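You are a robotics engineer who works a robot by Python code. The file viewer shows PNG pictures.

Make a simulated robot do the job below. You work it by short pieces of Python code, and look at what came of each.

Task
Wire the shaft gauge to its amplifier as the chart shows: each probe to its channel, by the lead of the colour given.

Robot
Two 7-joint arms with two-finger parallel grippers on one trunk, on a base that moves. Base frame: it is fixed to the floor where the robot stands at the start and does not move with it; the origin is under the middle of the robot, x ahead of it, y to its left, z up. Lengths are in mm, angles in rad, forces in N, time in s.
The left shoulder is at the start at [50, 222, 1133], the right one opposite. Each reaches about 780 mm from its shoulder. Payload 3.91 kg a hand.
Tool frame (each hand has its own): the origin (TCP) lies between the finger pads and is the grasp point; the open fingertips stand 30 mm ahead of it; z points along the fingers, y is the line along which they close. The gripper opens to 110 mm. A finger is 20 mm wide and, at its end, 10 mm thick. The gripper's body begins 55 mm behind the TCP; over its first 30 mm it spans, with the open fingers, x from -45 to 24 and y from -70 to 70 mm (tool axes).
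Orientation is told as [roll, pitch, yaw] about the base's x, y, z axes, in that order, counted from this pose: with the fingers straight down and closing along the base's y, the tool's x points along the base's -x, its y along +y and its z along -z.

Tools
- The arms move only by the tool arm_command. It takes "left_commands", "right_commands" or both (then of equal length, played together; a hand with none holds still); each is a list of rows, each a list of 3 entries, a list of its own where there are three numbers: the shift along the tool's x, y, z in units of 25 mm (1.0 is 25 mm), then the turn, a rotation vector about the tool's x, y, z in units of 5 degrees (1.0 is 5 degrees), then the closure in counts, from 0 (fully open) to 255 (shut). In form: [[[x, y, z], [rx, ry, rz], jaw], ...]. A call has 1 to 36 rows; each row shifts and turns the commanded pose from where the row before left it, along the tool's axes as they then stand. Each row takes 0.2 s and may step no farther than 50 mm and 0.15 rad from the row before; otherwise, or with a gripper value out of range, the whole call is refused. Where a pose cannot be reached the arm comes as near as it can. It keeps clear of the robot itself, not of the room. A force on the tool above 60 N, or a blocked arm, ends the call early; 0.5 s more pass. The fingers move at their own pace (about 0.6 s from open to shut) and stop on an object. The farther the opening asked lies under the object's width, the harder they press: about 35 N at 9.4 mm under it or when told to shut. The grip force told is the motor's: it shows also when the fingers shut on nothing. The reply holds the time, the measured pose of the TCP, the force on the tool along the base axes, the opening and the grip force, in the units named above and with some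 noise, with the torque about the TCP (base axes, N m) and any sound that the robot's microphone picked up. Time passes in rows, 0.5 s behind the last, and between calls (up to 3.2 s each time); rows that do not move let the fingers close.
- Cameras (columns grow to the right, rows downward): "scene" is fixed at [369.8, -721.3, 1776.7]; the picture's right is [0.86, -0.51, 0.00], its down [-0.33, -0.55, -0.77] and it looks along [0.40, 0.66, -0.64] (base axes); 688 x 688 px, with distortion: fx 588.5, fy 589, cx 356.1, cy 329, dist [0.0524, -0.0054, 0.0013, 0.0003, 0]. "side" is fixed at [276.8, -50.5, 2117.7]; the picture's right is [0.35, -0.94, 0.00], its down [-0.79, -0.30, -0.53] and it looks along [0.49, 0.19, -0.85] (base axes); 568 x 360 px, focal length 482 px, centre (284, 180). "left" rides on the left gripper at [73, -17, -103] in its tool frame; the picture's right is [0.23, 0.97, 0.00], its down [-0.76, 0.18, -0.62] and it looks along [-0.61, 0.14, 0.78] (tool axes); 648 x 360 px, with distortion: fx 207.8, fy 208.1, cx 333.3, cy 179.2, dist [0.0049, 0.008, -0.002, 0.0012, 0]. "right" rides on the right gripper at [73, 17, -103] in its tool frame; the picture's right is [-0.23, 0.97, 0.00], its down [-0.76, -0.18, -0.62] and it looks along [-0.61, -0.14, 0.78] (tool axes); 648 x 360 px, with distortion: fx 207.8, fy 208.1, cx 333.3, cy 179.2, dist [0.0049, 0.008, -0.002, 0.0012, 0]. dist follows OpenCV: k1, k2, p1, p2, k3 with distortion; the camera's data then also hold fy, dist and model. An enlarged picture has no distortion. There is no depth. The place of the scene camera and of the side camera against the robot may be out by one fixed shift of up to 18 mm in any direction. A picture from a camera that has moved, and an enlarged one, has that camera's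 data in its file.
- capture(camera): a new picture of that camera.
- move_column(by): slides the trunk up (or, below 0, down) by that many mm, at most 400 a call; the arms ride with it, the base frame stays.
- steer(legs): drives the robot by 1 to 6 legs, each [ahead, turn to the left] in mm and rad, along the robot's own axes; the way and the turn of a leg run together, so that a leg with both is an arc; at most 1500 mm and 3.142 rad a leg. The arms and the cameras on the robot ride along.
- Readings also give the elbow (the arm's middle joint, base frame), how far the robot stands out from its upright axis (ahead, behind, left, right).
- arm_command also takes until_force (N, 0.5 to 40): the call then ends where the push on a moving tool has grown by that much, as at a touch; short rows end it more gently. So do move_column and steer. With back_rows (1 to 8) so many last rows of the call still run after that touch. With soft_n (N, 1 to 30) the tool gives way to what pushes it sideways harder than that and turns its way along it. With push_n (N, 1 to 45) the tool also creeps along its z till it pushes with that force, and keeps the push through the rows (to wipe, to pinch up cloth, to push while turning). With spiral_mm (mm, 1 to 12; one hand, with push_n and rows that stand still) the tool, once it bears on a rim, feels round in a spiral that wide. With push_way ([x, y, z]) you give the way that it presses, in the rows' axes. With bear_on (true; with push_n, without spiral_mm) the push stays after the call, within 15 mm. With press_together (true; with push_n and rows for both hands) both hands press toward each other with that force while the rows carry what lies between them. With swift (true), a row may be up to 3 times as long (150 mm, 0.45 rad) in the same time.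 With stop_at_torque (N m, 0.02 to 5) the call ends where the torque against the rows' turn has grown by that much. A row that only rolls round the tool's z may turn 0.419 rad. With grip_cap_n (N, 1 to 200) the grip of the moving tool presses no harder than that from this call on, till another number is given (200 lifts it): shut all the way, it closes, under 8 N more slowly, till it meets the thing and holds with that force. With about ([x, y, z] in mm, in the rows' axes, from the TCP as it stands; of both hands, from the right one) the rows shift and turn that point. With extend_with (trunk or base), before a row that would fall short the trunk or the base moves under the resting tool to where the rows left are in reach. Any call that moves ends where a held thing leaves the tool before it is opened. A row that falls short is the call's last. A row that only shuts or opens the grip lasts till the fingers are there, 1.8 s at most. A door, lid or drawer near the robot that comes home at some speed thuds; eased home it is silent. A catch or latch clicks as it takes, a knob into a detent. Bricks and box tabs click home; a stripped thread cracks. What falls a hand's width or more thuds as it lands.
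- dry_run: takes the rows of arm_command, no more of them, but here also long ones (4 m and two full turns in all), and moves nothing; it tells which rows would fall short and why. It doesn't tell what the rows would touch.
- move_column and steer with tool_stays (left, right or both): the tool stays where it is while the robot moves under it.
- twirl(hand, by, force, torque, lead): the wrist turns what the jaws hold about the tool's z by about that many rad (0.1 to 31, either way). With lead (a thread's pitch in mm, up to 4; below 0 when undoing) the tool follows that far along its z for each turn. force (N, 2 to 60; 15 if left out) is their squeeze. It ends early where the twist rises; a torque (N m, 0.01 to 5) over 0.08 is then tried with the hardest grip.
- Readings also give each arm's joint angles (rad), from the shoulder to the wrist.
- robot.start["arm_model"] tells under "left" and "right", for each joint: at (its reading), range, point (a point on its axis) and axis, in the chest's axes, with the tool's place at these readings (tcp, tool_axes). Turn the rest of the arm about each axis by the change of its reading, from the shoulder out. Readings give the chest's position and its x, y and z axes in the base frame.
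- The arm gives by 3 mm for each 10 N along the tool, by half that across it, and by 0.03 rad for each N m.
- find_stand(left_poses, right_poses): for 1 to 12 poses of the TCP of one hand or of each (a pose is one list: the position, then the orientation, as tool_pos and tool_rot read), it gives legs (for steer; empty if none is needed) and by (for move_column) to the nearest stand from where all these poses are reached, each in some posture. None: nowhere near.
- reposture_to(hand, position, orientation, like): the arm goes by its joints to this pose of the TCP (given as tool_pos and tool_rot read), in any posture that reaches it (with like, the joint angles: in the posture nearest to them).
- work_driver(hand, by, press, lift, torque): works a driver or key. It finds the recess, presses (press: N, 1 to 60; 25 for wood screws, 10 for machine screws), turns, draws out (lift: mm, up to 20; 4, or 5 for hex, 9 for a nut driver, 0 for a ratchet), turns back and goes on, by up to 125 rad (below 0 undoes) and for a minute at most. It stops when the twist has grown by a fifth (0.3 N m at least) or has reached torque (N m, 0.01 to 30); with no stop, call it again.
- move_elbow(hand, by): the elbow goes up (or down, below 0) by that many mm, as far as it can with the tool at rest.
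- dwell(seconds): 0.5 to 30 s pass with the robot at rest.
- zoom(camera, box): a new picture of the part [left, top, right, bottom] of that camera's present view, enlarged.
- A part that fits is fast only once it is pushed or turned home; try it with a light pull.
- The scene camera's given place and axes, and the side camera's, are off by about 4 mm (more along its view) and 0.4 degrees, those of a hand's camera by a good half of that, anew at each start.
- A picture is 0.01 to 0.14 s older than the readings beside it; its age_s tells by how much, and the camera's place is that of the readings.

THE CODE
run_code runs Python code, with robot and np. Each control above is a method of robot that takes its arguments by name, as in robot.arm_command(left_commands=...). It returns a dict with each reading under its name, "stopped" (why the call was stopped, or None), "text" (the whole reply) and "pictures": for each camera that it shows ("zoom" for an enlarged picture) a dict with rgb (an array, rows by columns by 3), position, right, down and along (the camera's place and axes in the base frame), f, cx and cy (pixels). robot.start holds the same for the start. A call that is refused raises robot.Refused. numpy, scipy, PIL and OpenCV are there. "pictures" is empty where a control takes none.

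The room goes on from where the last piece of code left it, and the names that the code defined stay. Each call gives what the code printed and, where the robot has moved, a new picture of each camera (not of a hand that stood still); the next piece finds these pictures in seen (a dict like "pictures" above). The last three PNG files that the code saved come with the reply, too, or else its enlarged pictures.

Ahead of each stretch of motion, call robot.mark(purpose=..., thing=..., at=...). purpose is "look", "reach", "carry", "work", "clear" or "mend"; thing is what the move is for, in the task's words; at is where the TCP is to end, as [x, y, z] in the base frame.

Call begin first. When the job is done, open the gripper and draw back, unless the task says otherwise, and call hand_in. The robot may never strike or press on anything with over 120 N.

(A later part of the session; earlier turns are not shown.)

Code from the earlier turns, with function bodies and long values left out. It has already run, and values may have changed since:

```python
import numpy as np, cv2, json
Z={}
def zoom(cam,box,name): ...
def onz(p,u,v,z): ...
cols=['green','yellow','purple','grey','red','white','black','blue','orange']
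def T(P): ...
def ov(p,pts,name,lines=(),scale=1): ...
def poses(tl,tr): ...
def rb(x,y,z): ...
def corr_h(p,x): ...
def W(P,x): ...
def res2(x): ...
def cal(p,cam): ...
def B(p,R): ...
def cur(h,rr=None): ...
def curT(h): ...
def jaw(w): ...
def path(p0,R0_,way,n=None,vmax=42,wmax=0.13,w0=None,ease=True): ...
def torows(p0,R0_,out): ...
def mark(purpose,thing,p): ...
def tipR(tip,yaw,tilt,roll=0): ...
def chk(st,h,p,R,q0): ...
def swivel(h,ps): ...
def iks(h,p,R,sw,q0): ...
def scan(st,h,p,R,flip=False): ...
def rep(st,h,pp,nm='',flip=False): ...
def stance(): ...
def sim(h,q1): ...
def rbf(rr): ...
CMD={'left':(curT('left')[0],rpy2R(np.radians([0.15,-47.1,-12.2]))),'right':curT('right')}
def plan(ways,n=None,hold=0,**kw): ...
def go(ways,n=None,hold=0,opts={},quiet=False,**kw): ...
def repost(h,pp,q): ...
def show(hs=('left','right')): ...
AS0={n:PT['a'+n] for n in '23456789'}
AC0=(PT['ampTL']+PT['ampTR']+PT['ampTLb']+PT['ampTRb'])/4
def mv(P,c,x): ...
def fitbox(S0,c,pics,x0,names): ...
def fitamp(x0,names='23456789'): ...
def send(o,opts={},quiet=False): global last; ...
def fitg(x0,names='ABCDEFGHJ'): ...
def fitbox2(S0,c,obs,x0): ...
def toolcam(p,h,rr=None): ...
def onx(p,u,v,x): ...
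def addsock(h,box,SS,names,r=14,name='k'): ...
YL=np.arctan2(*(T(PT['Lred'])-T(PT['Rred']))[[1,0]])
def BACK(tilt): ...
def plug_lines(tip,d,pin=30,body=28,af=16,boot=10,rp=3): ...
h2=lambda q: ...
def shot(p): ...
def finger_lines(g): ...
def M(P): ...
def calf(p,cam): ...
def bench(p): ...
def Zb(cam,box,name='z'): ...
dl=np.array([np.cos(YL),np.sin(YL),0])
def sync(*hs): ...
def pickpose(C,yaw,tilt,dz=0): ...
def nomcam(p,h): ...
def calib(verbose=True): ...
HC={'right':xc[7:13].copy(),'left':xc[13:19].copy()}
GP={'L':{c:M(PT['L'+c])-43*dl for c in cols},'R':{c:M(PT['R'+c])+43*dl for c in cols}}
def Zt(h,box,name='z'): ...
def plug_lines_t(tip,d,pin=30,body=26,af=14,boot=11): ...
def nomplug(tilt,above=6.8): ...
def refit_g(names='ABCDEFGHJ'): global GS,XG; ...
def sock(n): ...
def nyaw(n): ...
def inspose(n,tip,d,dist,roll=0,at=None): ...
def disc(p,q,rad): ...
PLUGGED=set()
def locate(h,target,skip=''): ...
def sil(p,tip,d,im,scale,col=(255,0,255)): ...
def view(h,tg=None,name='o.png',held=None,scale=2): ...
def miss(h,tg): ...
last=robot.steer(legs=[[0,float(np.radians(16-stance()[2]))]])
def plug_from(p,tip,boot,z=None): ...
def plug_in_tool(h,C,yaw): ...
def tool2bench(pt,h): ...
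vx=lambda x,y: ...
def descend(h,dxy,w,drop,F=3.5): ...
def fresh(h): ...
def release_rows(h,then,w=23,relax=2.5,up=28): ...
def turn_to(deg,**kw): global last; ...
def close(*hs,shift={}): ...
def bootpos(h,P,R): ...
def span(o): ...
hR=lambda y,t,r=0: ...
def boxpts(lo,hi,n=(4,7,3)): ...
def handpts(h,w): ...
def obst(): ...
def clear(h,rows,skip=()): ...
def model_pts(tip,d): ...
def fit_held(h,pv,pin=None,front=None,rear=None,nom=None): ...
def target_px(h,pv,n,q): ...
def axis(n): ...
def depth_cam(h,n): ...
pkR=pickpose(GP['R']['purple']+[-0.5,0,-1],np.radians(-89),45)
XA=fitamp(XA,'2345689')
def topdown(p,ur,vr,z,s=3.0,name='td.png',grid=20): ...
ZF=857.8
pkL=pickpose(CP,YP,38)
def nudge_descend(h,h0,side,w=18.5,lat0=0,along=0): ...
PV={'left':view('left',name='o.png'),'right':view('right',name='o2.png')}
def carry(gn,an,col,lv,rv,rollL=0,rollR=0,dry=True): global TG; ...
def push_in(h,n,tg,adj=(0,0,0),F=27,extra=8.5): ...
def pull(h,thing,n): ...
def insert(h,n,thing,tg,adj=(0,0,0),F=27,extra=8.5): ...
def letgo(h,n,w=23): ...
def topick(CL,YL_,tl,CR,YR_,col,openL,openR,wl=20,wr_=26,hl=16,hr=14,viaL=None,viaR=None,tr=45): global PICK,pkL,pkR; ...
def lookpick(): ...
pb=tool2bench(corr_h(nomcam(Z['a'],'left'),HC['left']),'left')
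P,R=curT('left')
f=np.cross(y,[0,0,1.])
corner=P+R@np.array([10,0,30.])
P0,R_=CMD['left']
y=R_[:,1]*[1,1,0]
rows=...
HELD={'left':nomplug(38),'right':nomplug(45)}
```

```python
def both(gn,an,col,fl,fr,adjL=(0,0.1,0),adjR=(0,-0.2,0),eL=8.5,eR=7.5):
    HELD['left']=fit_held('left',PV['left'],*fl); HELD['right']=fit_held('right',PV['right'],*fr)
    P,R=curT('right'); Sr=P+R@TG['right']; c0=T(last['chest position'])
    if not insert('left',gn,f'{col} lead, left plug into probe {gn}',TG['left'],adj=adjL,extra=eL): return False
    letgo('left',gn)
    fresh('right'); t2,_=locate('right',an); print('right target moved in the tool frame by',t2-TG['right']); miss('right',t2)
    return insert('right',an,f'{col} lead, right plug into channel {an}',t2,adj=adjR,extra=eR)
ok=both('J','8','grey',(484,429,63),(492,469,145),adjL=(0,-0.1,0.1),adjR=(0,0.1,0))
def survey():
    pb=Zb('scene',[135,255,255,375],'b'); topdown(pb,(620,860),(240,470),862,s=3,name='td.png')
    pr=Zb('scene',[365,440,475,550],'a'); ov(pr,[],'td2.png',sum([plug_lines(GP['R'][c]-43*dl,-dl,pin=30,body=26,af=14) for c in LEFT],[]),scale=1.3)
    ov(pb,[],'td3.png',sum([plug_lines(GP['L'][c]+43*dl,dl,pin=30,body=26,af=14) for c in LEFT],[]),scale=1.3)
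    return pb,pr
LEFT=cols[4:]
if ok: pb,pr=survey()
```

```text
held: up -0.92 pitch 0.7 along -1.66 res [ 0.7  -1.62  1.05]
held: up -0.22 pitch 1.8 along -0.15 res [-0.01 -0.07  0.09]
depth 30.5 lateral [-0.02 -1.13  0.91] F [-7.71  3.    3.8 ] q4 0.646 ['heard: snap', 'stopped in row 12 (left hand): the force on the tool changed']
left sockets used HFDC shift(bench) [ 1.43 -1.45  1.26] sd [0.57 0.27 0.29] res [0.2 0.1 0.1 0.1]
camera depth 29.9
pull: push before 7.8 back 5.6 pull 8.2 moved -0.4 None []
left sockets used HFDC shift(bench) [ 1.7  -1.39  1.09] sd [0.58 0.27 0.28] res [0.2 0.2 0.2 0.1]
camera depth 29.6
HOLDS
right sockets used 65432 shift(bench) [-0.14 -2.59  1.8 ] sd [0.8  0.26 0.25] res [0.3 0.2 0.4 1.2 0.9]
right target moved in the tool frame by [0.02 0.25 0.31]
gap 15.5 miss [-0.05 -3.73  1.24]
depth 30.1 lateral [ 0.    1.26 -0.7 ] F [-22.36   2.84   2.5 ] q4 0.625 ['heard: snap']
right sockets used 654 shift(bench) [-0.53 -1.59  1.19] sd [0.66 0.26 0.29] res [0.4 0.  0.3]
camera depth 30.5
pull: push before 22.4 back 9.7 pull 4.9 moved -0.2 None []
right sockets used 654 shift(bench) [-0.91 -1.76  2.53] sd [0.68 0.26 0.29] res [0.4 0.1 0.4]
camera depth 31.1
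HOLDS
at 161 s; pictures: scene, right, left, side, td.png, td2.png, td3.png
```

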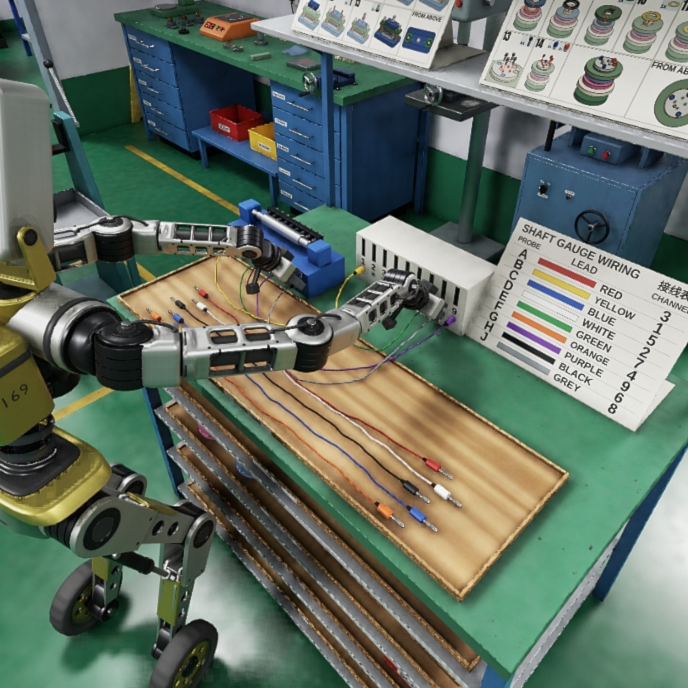

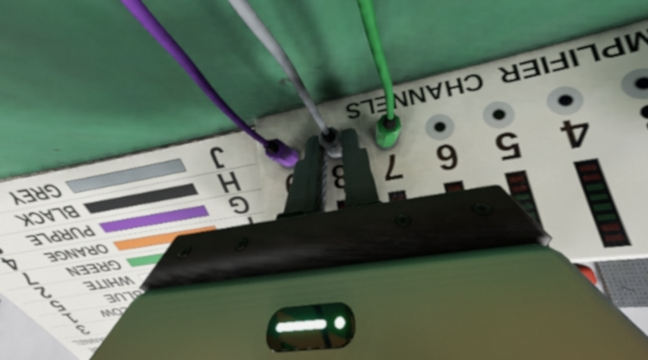

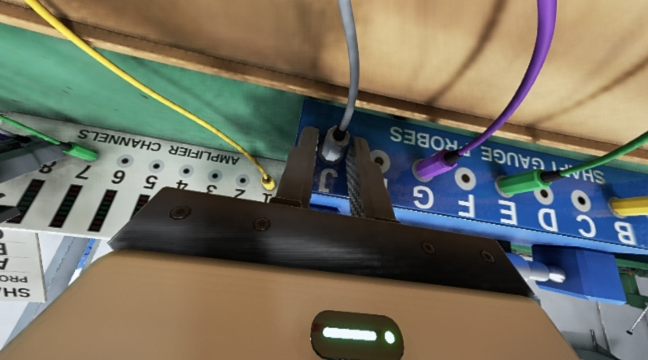

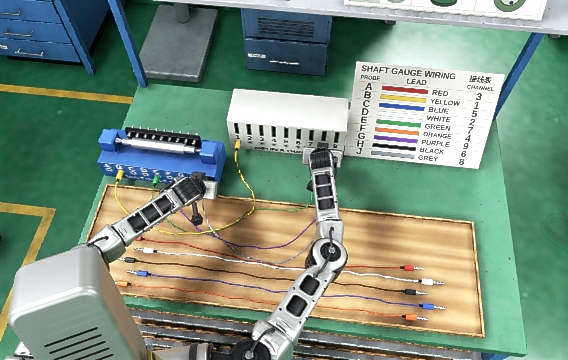

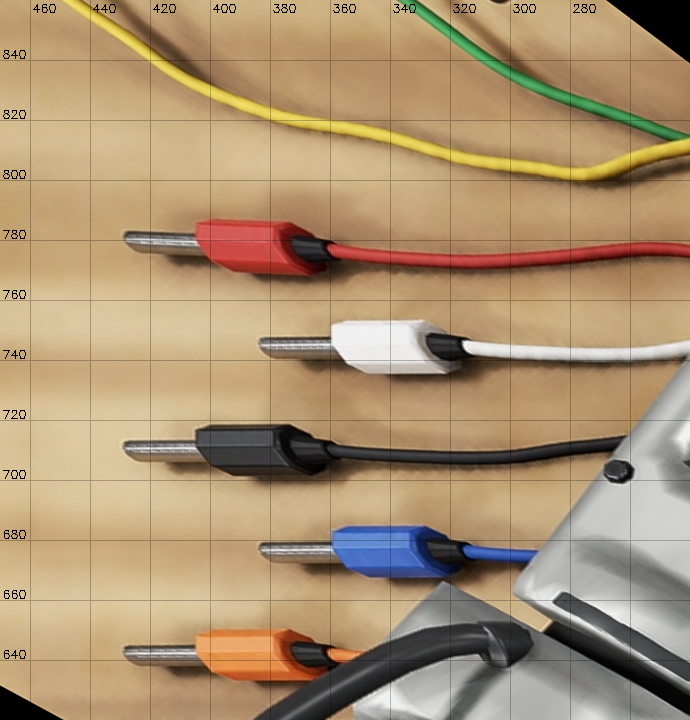

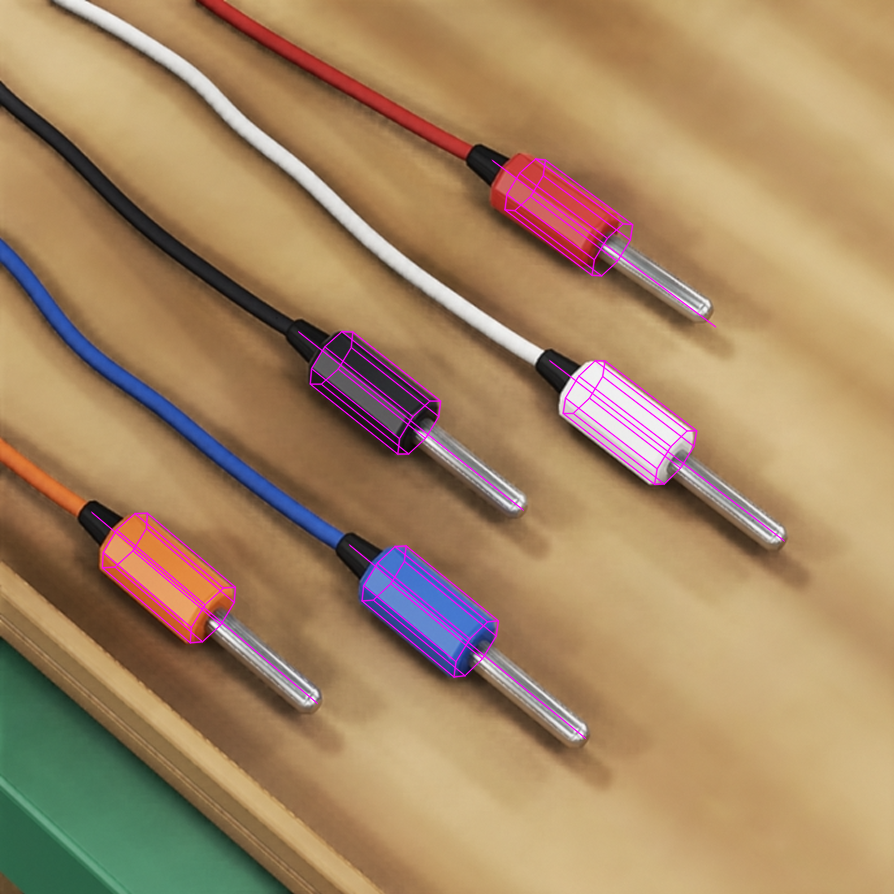

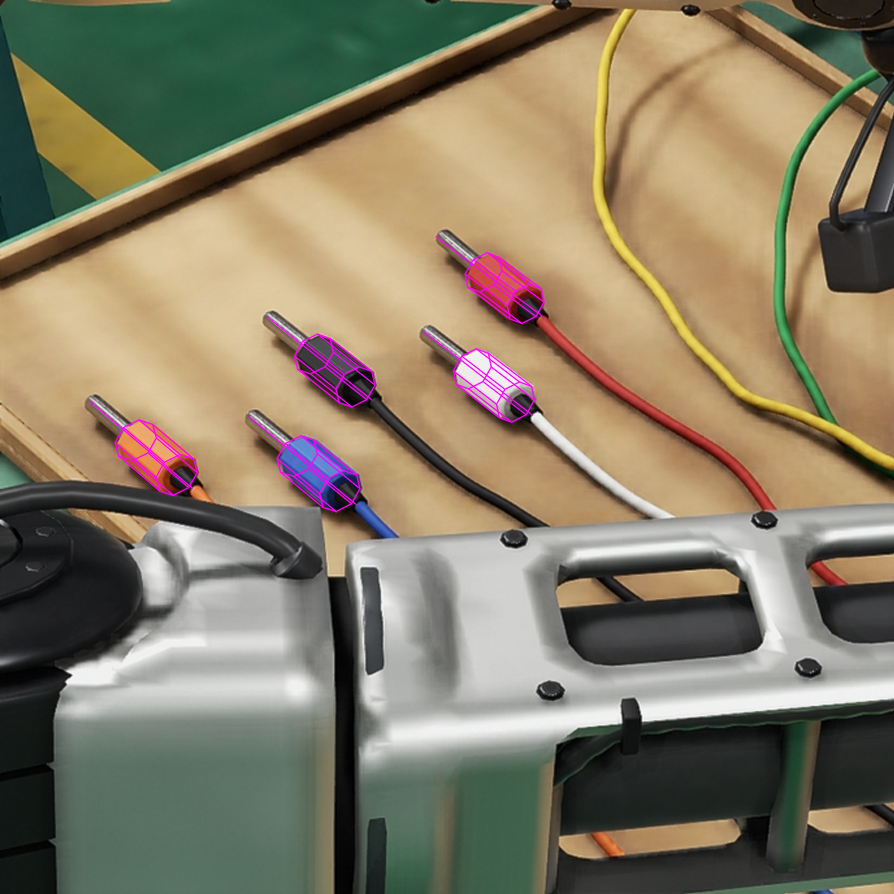

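```python
k=lambda q:(np.array(q)+0.5)/1.3-0.5
CL,YLr=plug_from(pb,k((439,235)),k((543,322))); CR,YRr=plug_from(pr,k((710,315)),k((470,152)))
print(GP['L']['red'],GP['R']['red'])
TL=34
rows=topick(CL+[-0.3,0,0],YLr,TL,CR,YRr,'red',None,'8',wl=24)
```

```text
centre [775.61 379.27 864.7 ] yaw 87.8 len 69.4
centre [ 781.62 -389.97  864.7 ] yaw -86.7 len 68.4
[776.08 380.15 864.92] [ 781.82 -393.44  865.39]
left near: {}
right near: {'fing/amp': (8.2, 0), 'fing/plug8': (11.6, 0), 'fing/plug9': (13.3, 0)}
every row is in reach
left rows 17 err [ 1.15 -1.71 -5.96] [-0.19  0.06 -0.3 ]
right rows 17 err [ 1.65 -0.23  1.82] [ 0.01  0.24 -0.17]
left tcp [775.87 362.5  899.2 ] rpy [  0.06 -33.8   87.45] F [-0.37  0.19 -0.7 ] M [-0.04  0.04 -0.01] gap 24.1 grip 0.0 q [ 1.57  0.02 -1.85  1.24  1.3  -1.77  2.48]
right tcp [ 782.21 -371.95  902.8 ] rpy [ -0.34 -44.98 -86.61] F [-0.6  -0.37 -0.2 ] M [ 0.04  0.02 -0.01] gap 26.1 grip 0.0 q [ 1.14  1.6  -1.48  1.66  0.81 -1.52  2.  ]
t 165.2 chest [ 310.88  174.71 1137.5 ] []
at 165 s; pictures: scene, right, left, side, o.png, o2.png, a.png
```

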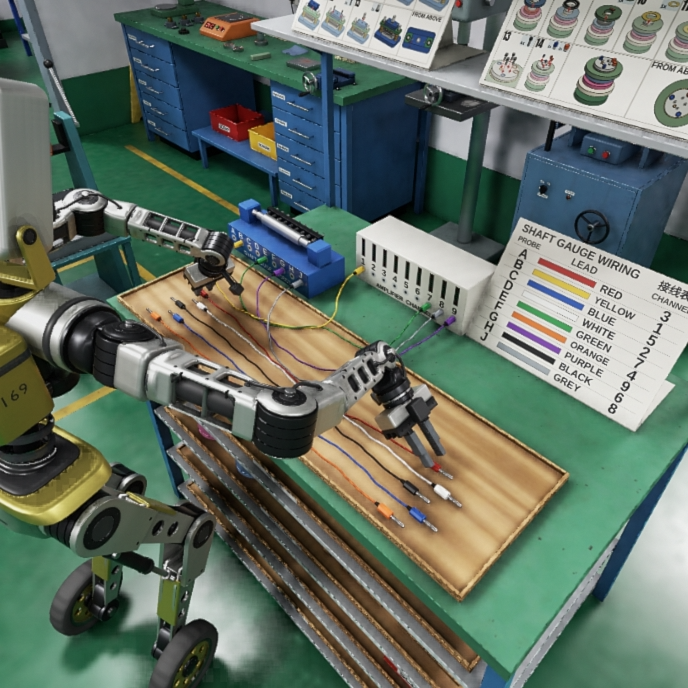

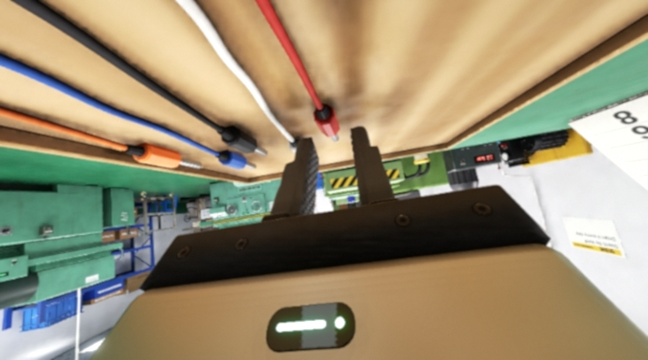

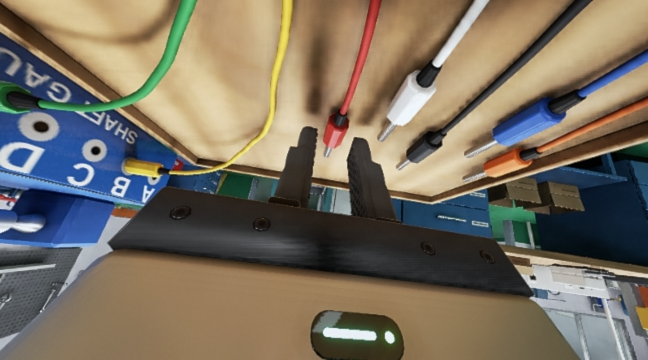

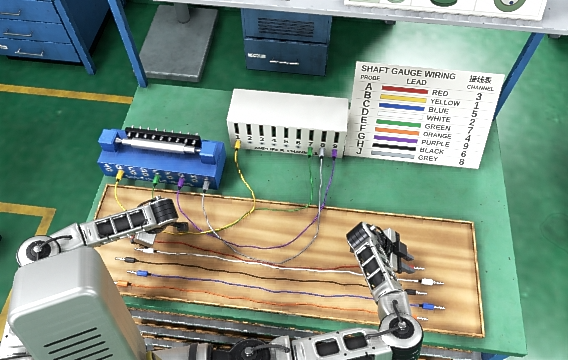

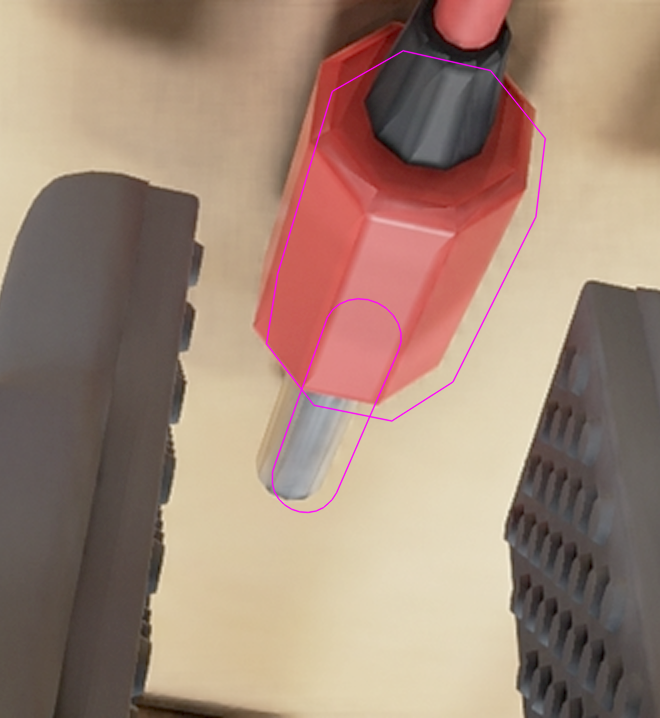

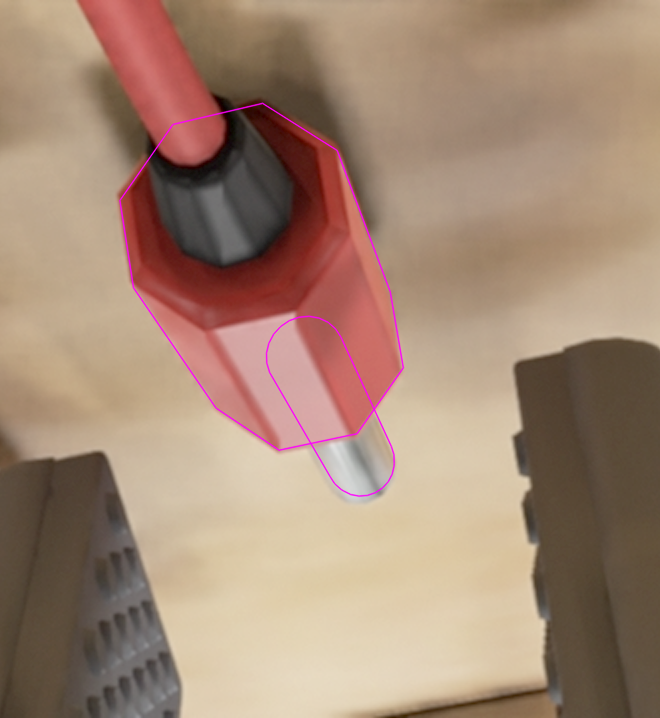

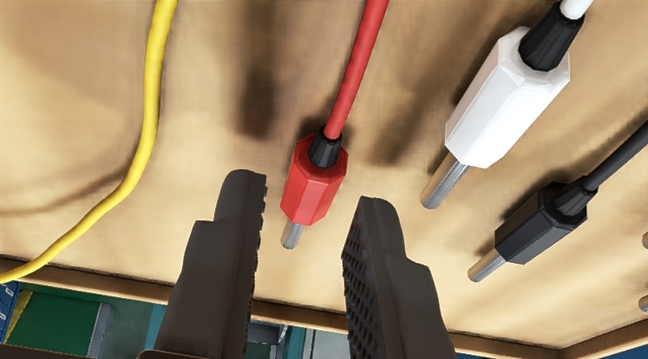

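```python
def grab(col,dL,dR,latL=0,latR=0,alL=0,alR=0,wL=22,wR=24):
    sync('left','right'); o={}
    for h,drop,lat,al,w,pk in (('left',dL,latL,alL,wL,pkL),('right',dR,latR,alR,wR,pkR)):
        P0,R_=CMD[h]; y=R_[:,1]*[1,1,0]; f=np.cross(y,[0,0,1.]); P1=P0+y*lat+f*al
        o[h]=[(P1-[0,0,z],R_,w) for z in (drop*0.3,drop*0.62,drop-2.5,drop-0.6,drop+1.0)]
    mark('reach',f'{col} lead, both plugs',pkL[0]); send(o,dict(until_force=8),quiet=True)
    print('floor contact Fz',[last[h+'_wrist_force'][2] for h in o],'tip height',[(curT(h)[0]+curT(h)[1]@[10,0,30.])[2].round(1)-ZF for h in o],last['stopped'])
    if max((curT(h)[0]+curT(h)[1]@[10,0,30.])[2]-ZF for h in o)>2.6: print('NOT DOWN'); return False
    close('left','right'); return all(12<last[h+'_finger_gap']<13.7 for h in o)
def offs():
    for h,pk in (('left',pkL),('right',pkR)):
        P,R=curT(h); y=R[:,1]*[1,1,0]; f=np.cross(y,[0,0,1.]); print(h,'lat',((pk[0]-P)@y).round(1),'along',((pk[0]-P)@f).round(1),'height',((P+R@[10,0,30.])[2]-ZF).round(1))
offs()
if grab('red',11.2,15.8,latL=0.3,latR=-1.6,alL=0.5,alR=0):
    HELD={'left':nomplug(TL),'right':nomplug(45)}
    PL,RL=curT('left'); PR,RR=curT('right')
    carry('A','3','red',[(PL+[2,2,42],hR(84,TL),0),(np.array([850,470,960.]),hR(35,TL),0)],
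      [(PR+[10,45,55],hR(-82,45),0),(np.array([910,-150,985.]),hR(-48,45),0),(np.array([1015,30,955.]),hR(-10,45),0)])
```

```text
left lat 1.2 along 1.7 height 10.9
right lat -1.6 along -0.3 height 16.7
floor contact Fz [-0.3, 4.2] tip height [np.float64(2.400000000000091), np.float64(-0.39999999999997726)] None
{'left': (12.7, 35.0), 'right': (13.1, 35.0)}
span [710. 689. 670. 654. 641. 630. 621. 612. 599. 583. 568. 556. 547. 542. 540. 540.]
left near: {}
right near: {}
every row is in reach
left near: {'fing/plugB': (6.0, 1), 'fing/gauge': (3.0, 1)}
right near: {'fing/amp': (3.0, 1)}
left rows 16 err [1.18 0.54 0.05] [-0.13  0.48  0.25]
right rows 16 err [-3.66  4.65 -2.14] [0.2  0.2  0.48]
left tcp [906.38 519.38 914.7 ] rpy [ -0.17 -33.52  -0.9 ] F [-0.37  0.19 -0.2 ] M [ 0.01 -0.02  0.  ] gap 12.7 grip 35.2 q [ 1.55  0.49 -1.77  1.11  1.42 -0.83  0.43]
right tcp [1054.06   76.55  909.4 ] rpy [  0.29 -44.81   0.25] F [0.46 0.61 0.1 ] M [-0.02 -0.01  0.01] gap 13.1 grip 34.6 q [ 1.31  0.62 -1.41  1.11  0.74 -0.96  0.99]
t 171.1 chest [ 310.88  174.71 1137.  ] []
left sockets used FDC shift(bench) [ 0.35 -0.43 -0.21] sd [0.71 0.27 0.33] res [0.1 0.1 0.1]
gap 11.39 miss [-0.02 -1.23  0.33]
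right sockets used 652 shift(bench) [ 0.74 -0.49  0.63] sd [0.4  0.14 0.14] res [0.3 0.3 0. ]
gap 16.42 miss [ 0.06 -5.86  3.03]
at 171 s; pictures: scene, right, left, side, o.png, o2.png
```

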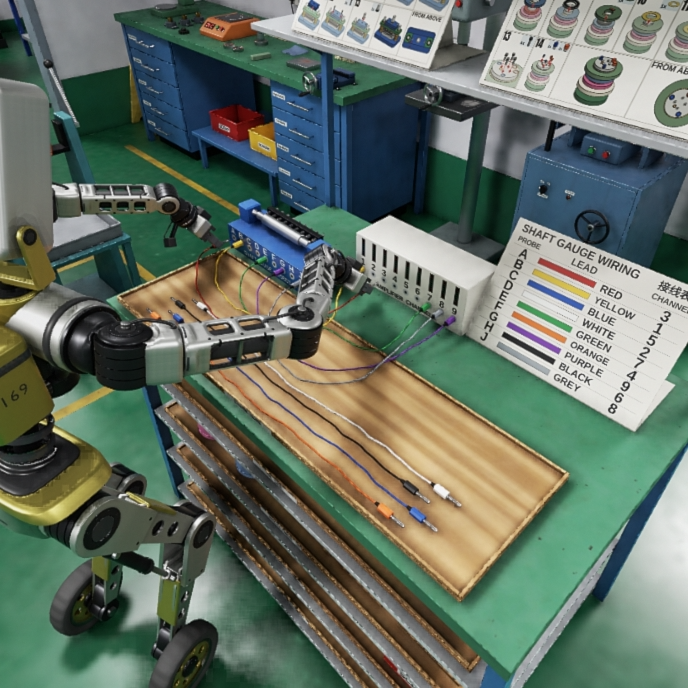

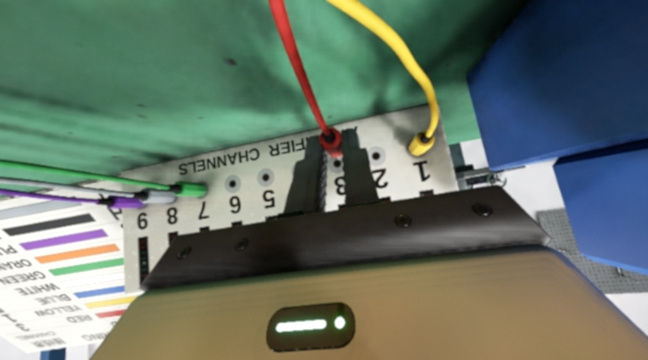

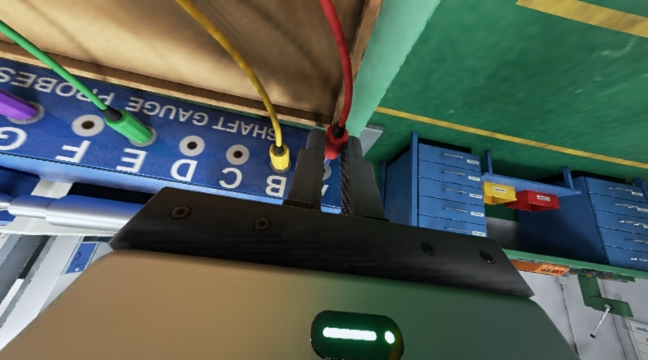

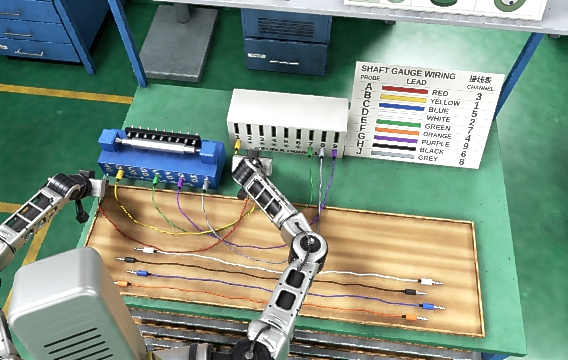

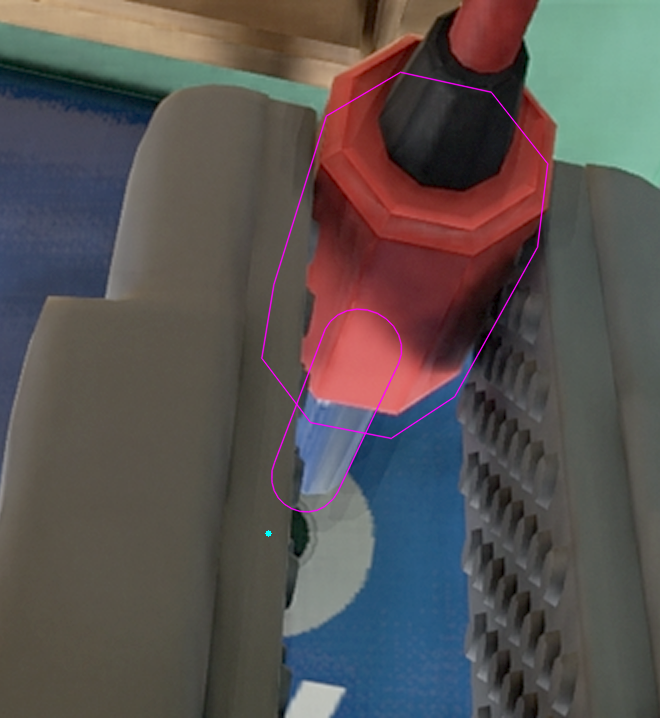

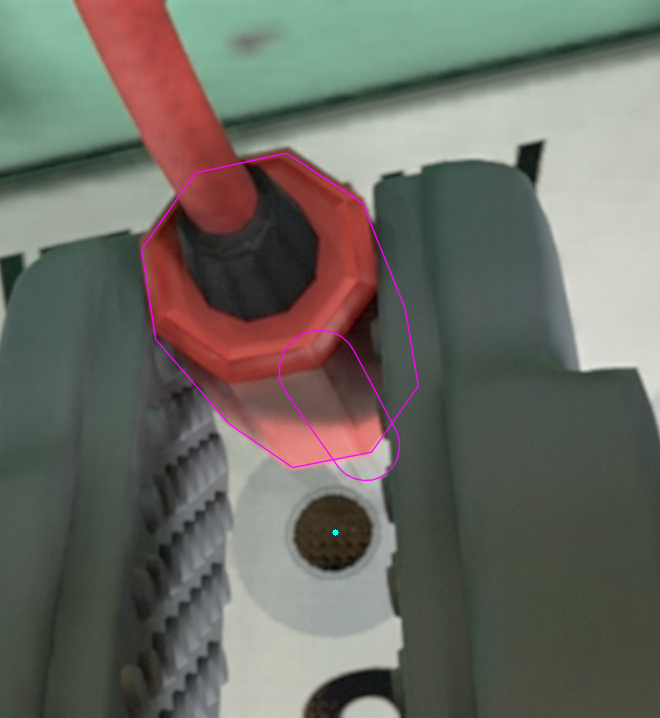

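```python
ok=both('A','3','red',(494,414,34),(490,470,148),adjL=(0,0.25,0),adjR=(0,-0.1,0),eL=9,eR=7.5)
LEFT=cols[5:]
if ok: pb,pr=survey()
```

```text
held: up -1.46 pitch 0.8 along -1.71 res [ 0.42 -1.01  0.82]
held: up -0.07 pitch 1.3 along -0.16 res [ 0.06 -0.18  0.13]
depth 28.3 lateral [-0.02 -0.71  0.92] F [-24.66  -1.13   5.4 ] q4 0.679 ['heard: snap']
left sockets used FDC shift(bench) [ 0.15 -0.73  0.56] sd [0.62 0.27 0.35] res [0.  0.1 0.1]
camera depth 28.5
pull: push before 24.6 back 13.0 pull 8.2 moved -0.1 None []
left sockets used FDC shift(bench) [ 0.91 -1.4   0.29] sd [0.64 0.27 0.34] res [0.1 0.1 0.1]
camera depth 28.3
HOLDS
right sockets used 652 shift(bench) [ 1.37 -2.37  1.79] sd [0.4  0.14 0.14] res [0.2 0.2 0.1]
right target moved in the tool frame by [ 0.11  1.19 -0.06]
gap 16.52 miss [-0.01 -4.67  1.64]
depth 28.7 lateral [ 0.    2.45 -0.87] F [-3.15  0.15  1.3 ] q4 0.681 ['heard: snap', 'stopped in row 12 (right hand): the force on the tool change']
right sockets used 6542 shift(bench) [ 1.43 -0.1   0.83] sd [0.27 0.1  0.12] res [0.1 0.4 0.2 0.1]
camera depth 28.7
pull: push before 3.2 back 3.8 pull 8.7 moved -0.6 None []
right sockets used 6542 shift(bench) [1.65 0.04 0.89] sd [0.28 0.1  0.12] res [0.1 0.3 0.6 0.1]
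camera depth 28.1
HOLDS
at 180 s; pictures: scene, right, left, side, td.png, td2.png, td3.png
```

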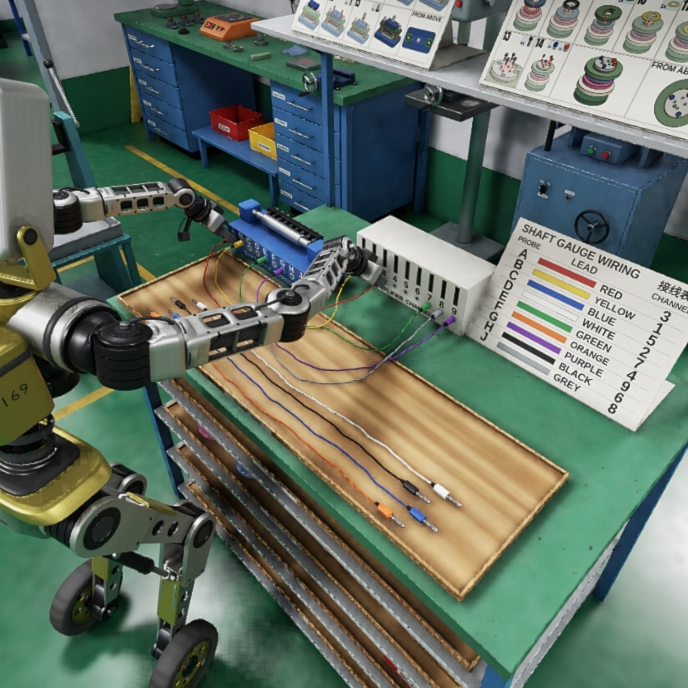

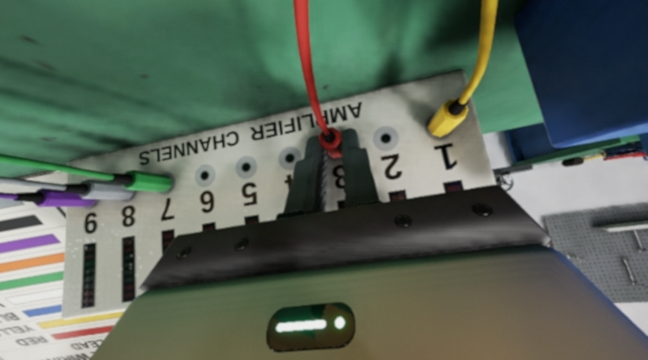

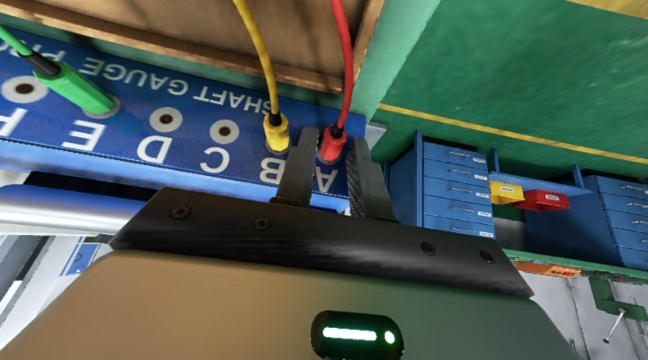

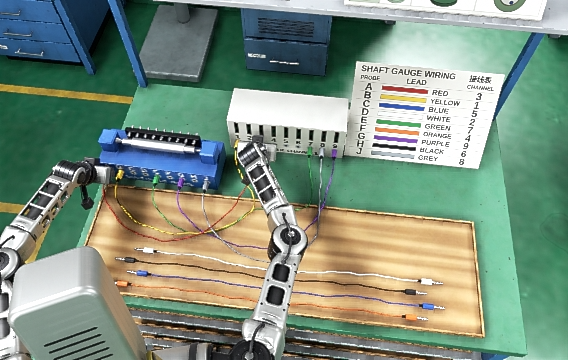

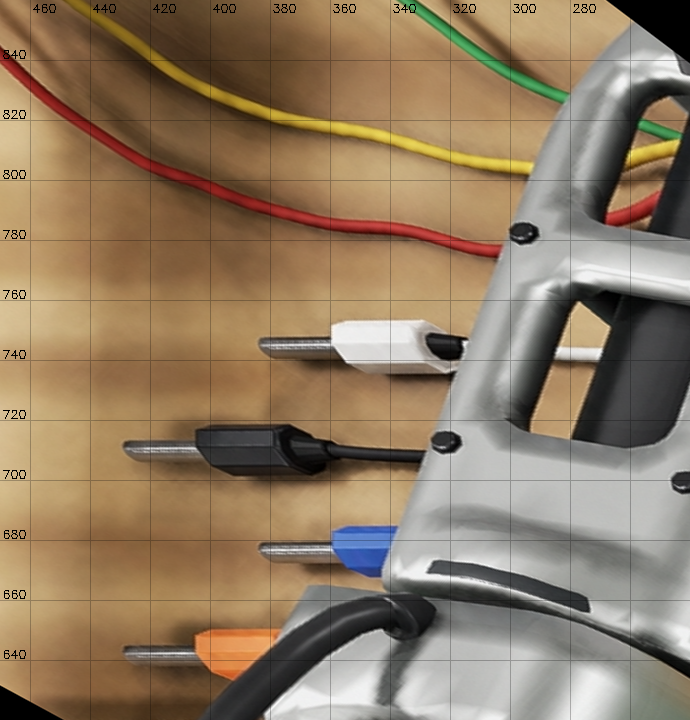

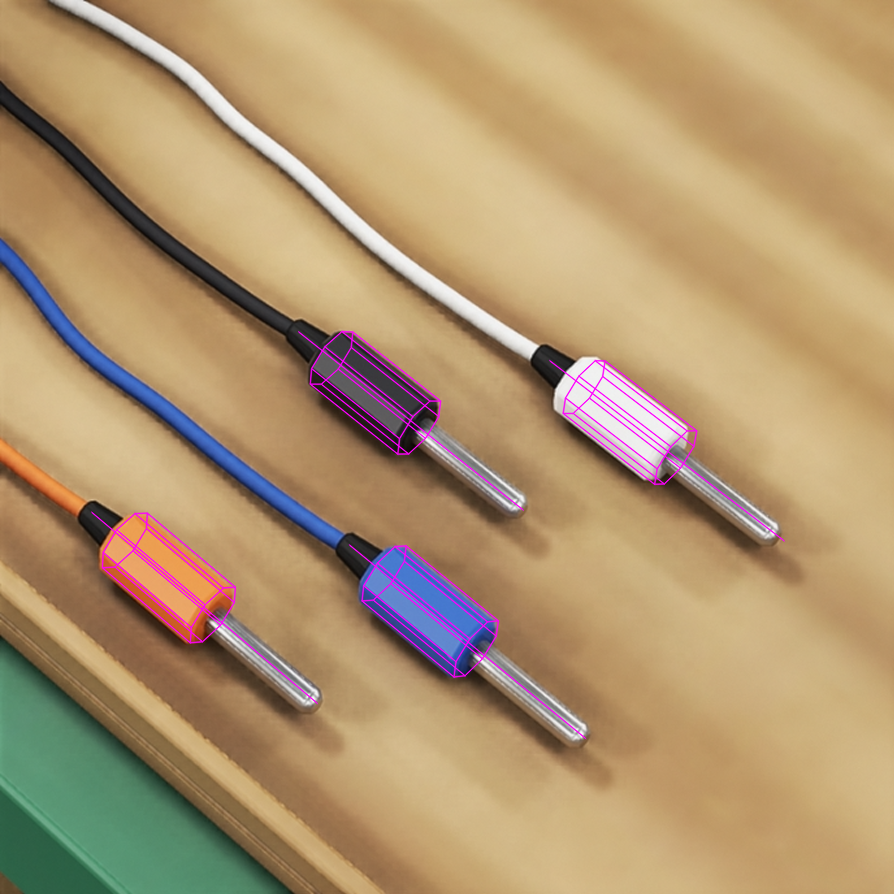

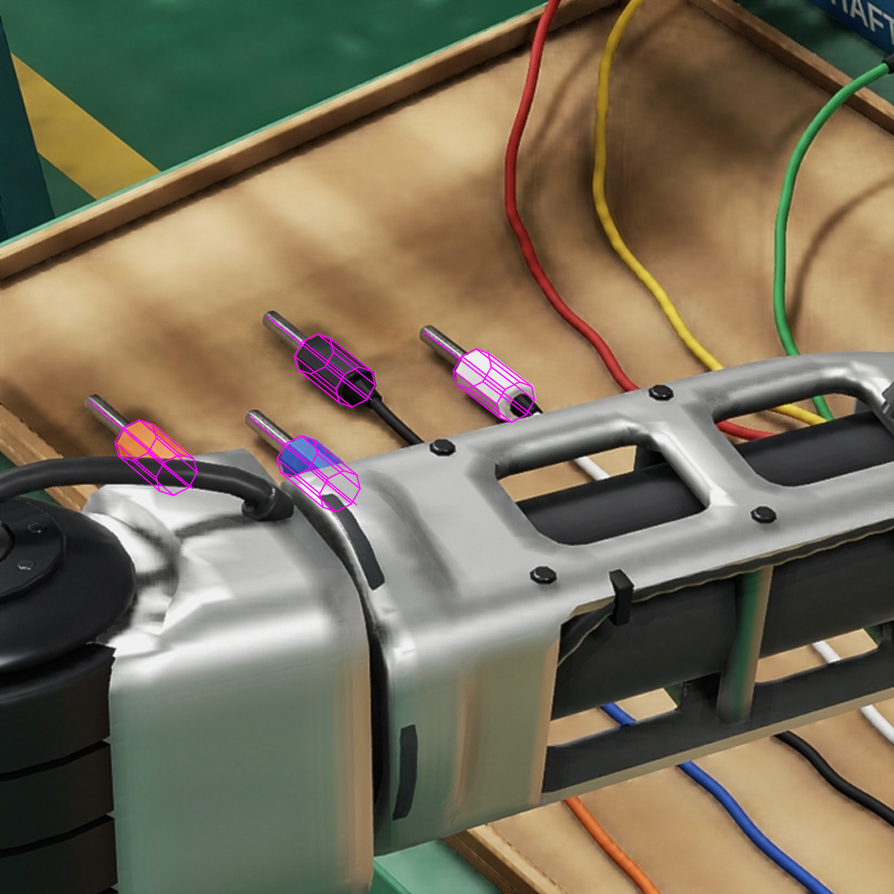

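```python
CR,YRr=plug_from(pr,k((776,537)),k((535,352)))
sync('left'); TL=33
rows=topick(GP['L']['white']+[0.3,0.5,0],YL,TL,CR,YRr,'white',None,'3',wl=24); offs()
XA=fitamp(XA,'2456'); AS={n:mv(AS0[n],AC0,XA) for n in AS0}
def seated(names,box,name,cam='scene',scale=1.4):
    p=Zb(cam,box); ov(p,[],name,sum([plug_lines(sock(n)+30*axis(n),axis(n),pin=30,body=26,af=14) for n in names],[]),scale=scale)
view('left',held=plug_in_tool('left',*PICK['left']),name='o.png'); view('right',held=plug_in_tool('right',*PICK['right']),name='o2.png')
seated([n for n in PLUGGED if n in AS],[345,235,465,355],'s1.png')
```

```text
centre [ 748.04 -436.64  864.7 ] yaw -89.6 len 67.9
left near: {}
right near: {'fing/amp': (7.8, 0), 'fing/plug3': (9.9, 0)}
every row is in reach
left rows 21 err [-0.4   0.09 -1.07] [ 0.18 -0.19 -0.01]
right rows 21 err [-1.05 -1.    0.72] [-0.15 -0.16  0.1 ]
left tcp [742.24 320.95 904.5 ] rpy [ -0.23 -33.17  90.49] F [-0.56 -0.17 -0.7 ] M [-0.02  0.   -0.01] gap 23.8 grip 0.0 q [ 1.65 -0.05 -1.93  1.33  1.47 -1.76  2.67]
right tcp [ 746.85 -419.35  901.7 ] rpy [  0.23 -45.15 -89.65] F [ 0.03 -0.73 -0.2 ] M [-0.02 -0.01  0.03] gap 25.0 grip 0.0 q [ 1.08  1.71 -1.49  1.64  0.83 -1.41  1.99]
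t 184.6 chest [ 311.37  173.77 1135.8 ] []
left lat -0.4 along -0.1 height 16.1
right lat 1.1 along -1.0 height 15.7
shift [  8.27 -41.35] turn deg 2.13 res [0.07 0.06 0.11 0.06 0.14 0.18 0.09 0.08]
at 185 s; pictures: scene, right, left, side, o.png, o2.png, s1.png
```

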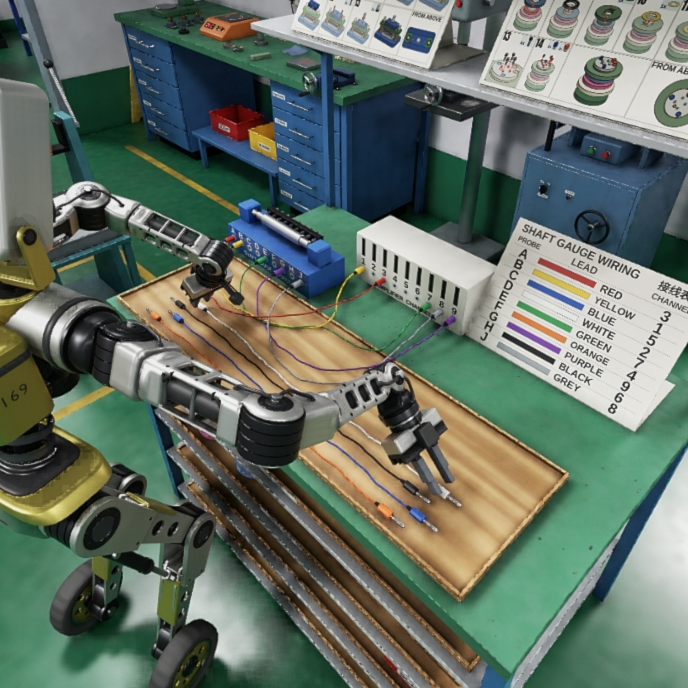

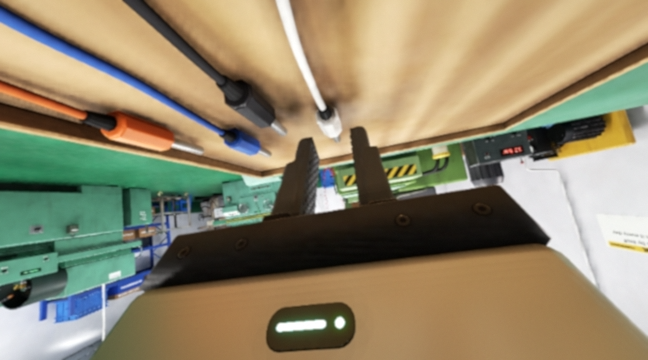

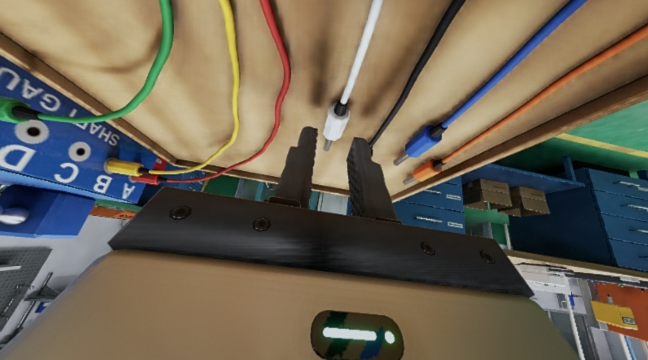

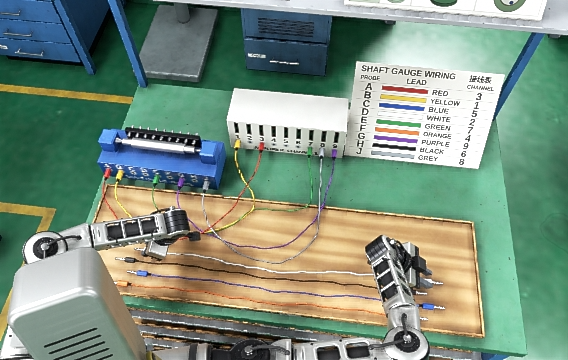

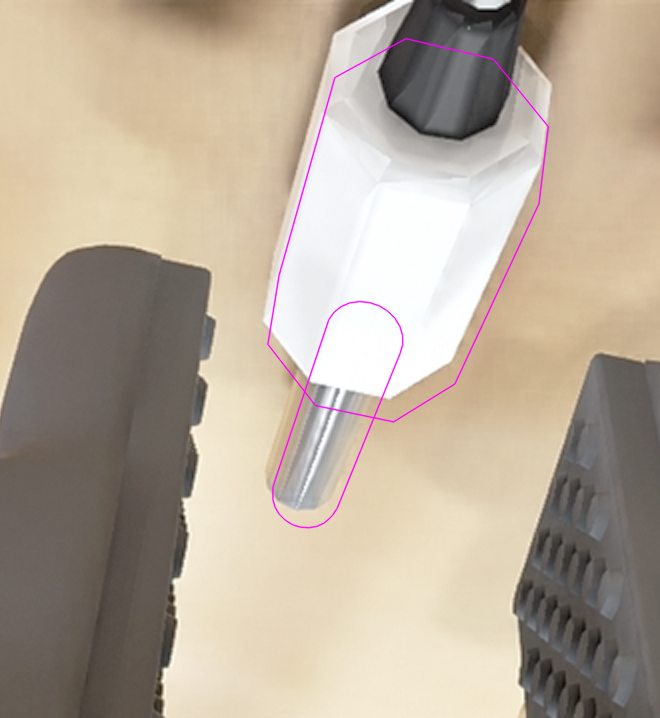

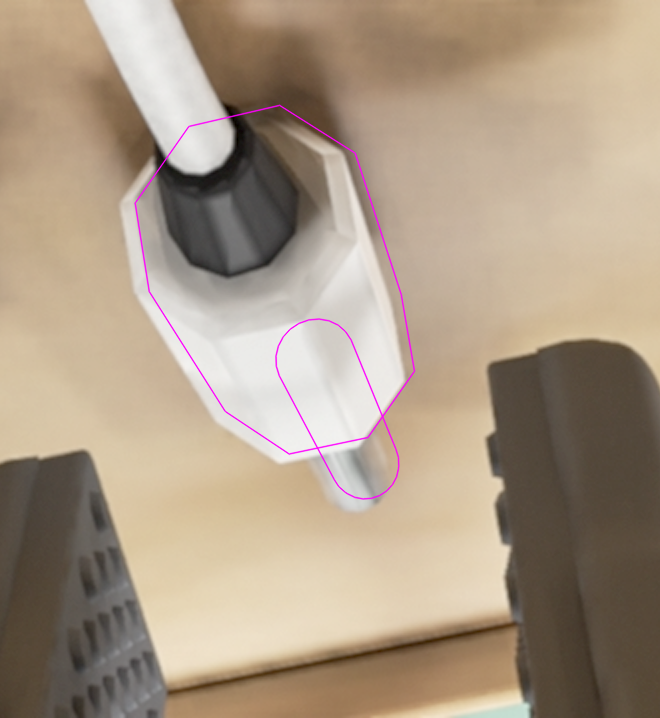

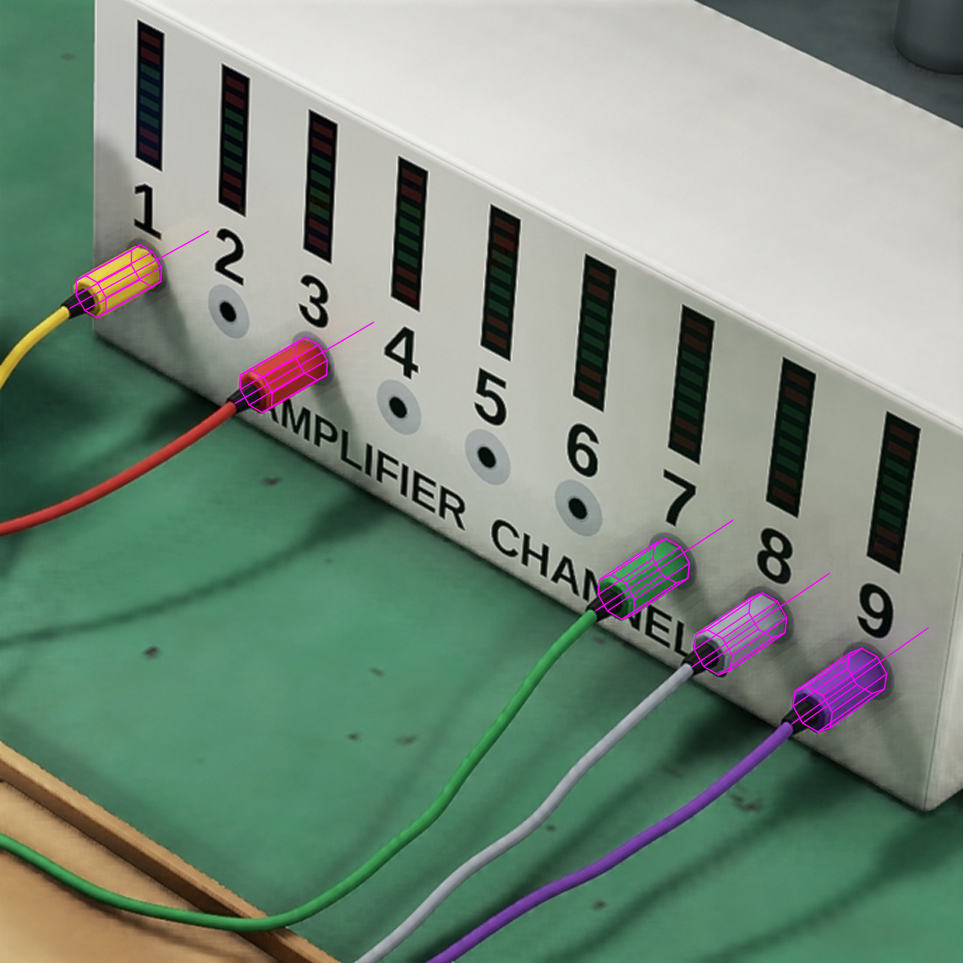

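```python
if grab('white',18.6,15.1,latL=-0.6,latR=0.4,alL=-1.2,alR=-1.0):
    HELD={'left':nomplug(TL),'right':nomplug(45)}
    PL,RL=curT('left'); PR,RR=curT('right')
    o_=carry('D','2','white',[(PL+[2,0,45],hR(85,TL),0),(np.array([835,375,965.]),hR(35,TL),0)],
      [(PR+[10,45,58],hR(-82,45),0),(np.array([890,-150,1000.]),hR(-48,45),0),(np.array([1010,65,965.]),hR(-10,45,3),0)],rollR=4)
```

```text
floor contact Fz [0.7, 3.0] tip height [np.float64(-0.09999999999990905), np.float64(0.7000000000000455)] stopped in row 5 (left hand): the force on the tool changed by as much as was asked; the commanded pose now lies on the row's line, as far along as the tool got
{'left': (12.9, 34.6), 'right': (12.7, 35.1)}
span [713. 689. 664. 638. 614. 590. 568. 546. 526. 504. 480. 457. 436. 420. 409. 404. 403. 403.]
left near: {}
right near: {}
every row is in reach
left near: {'fing/plugE': (6.1, 1), 'fing/gauge': (3.0, 1)}
right near: {'fing/plug3': (2.4, 1), 'fing/plug1': (5.4, 1), 'fing/amp': (3.0, 1)}
left rows 18 err [ 0.96 -0.64 -2.44] [-0.09  0.11 -0.34]
right rows 18 err [ 1.41  0.43 -2.32] [-0.35  0.02  0.18]
left tcp [904.02 404.3  912.3 ] rpy [ -0.11 -32.89  -1.53] F [ 0.12  0.07 -0.9 ] M [-0.03  0.03  0.01] gap 13.0 grip 34.9 q [ 1.61  0.31 -1.87  1.21  1.31 -0.86  0.77]
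right tcp [1060.38  108.15  909.1 ] rpy [  5.16 -44.86  -3.31] F [ 0.   -0.41 -0.7 ] M [0.04 0.02 0.02] gap 12.7 grip 35.5 q [ 1.25  0.52 -1.28  1.03  0.69 -0.96  0.97]
t 191.9 chest [ 311.06  172.92 1138.3 ] []
left sockets used HF shift(bench) [ 0.22 -0.28 -1.86] sd [0.72 0.31 0.37] res [0.2 0.3]
gap 11.29 miss [0.02 0.79 0.72]
right sockets used 654 shift(bench) [ 0.04 -0.61  0.31] sd [0.89 0.47 0.32] res [0.3 0.4 0.3]
gap 10.63 miss [ 0.01 -1.13  2.66]
at 192 s; pictures: scene, right, left, side, o.png, o2.png
```

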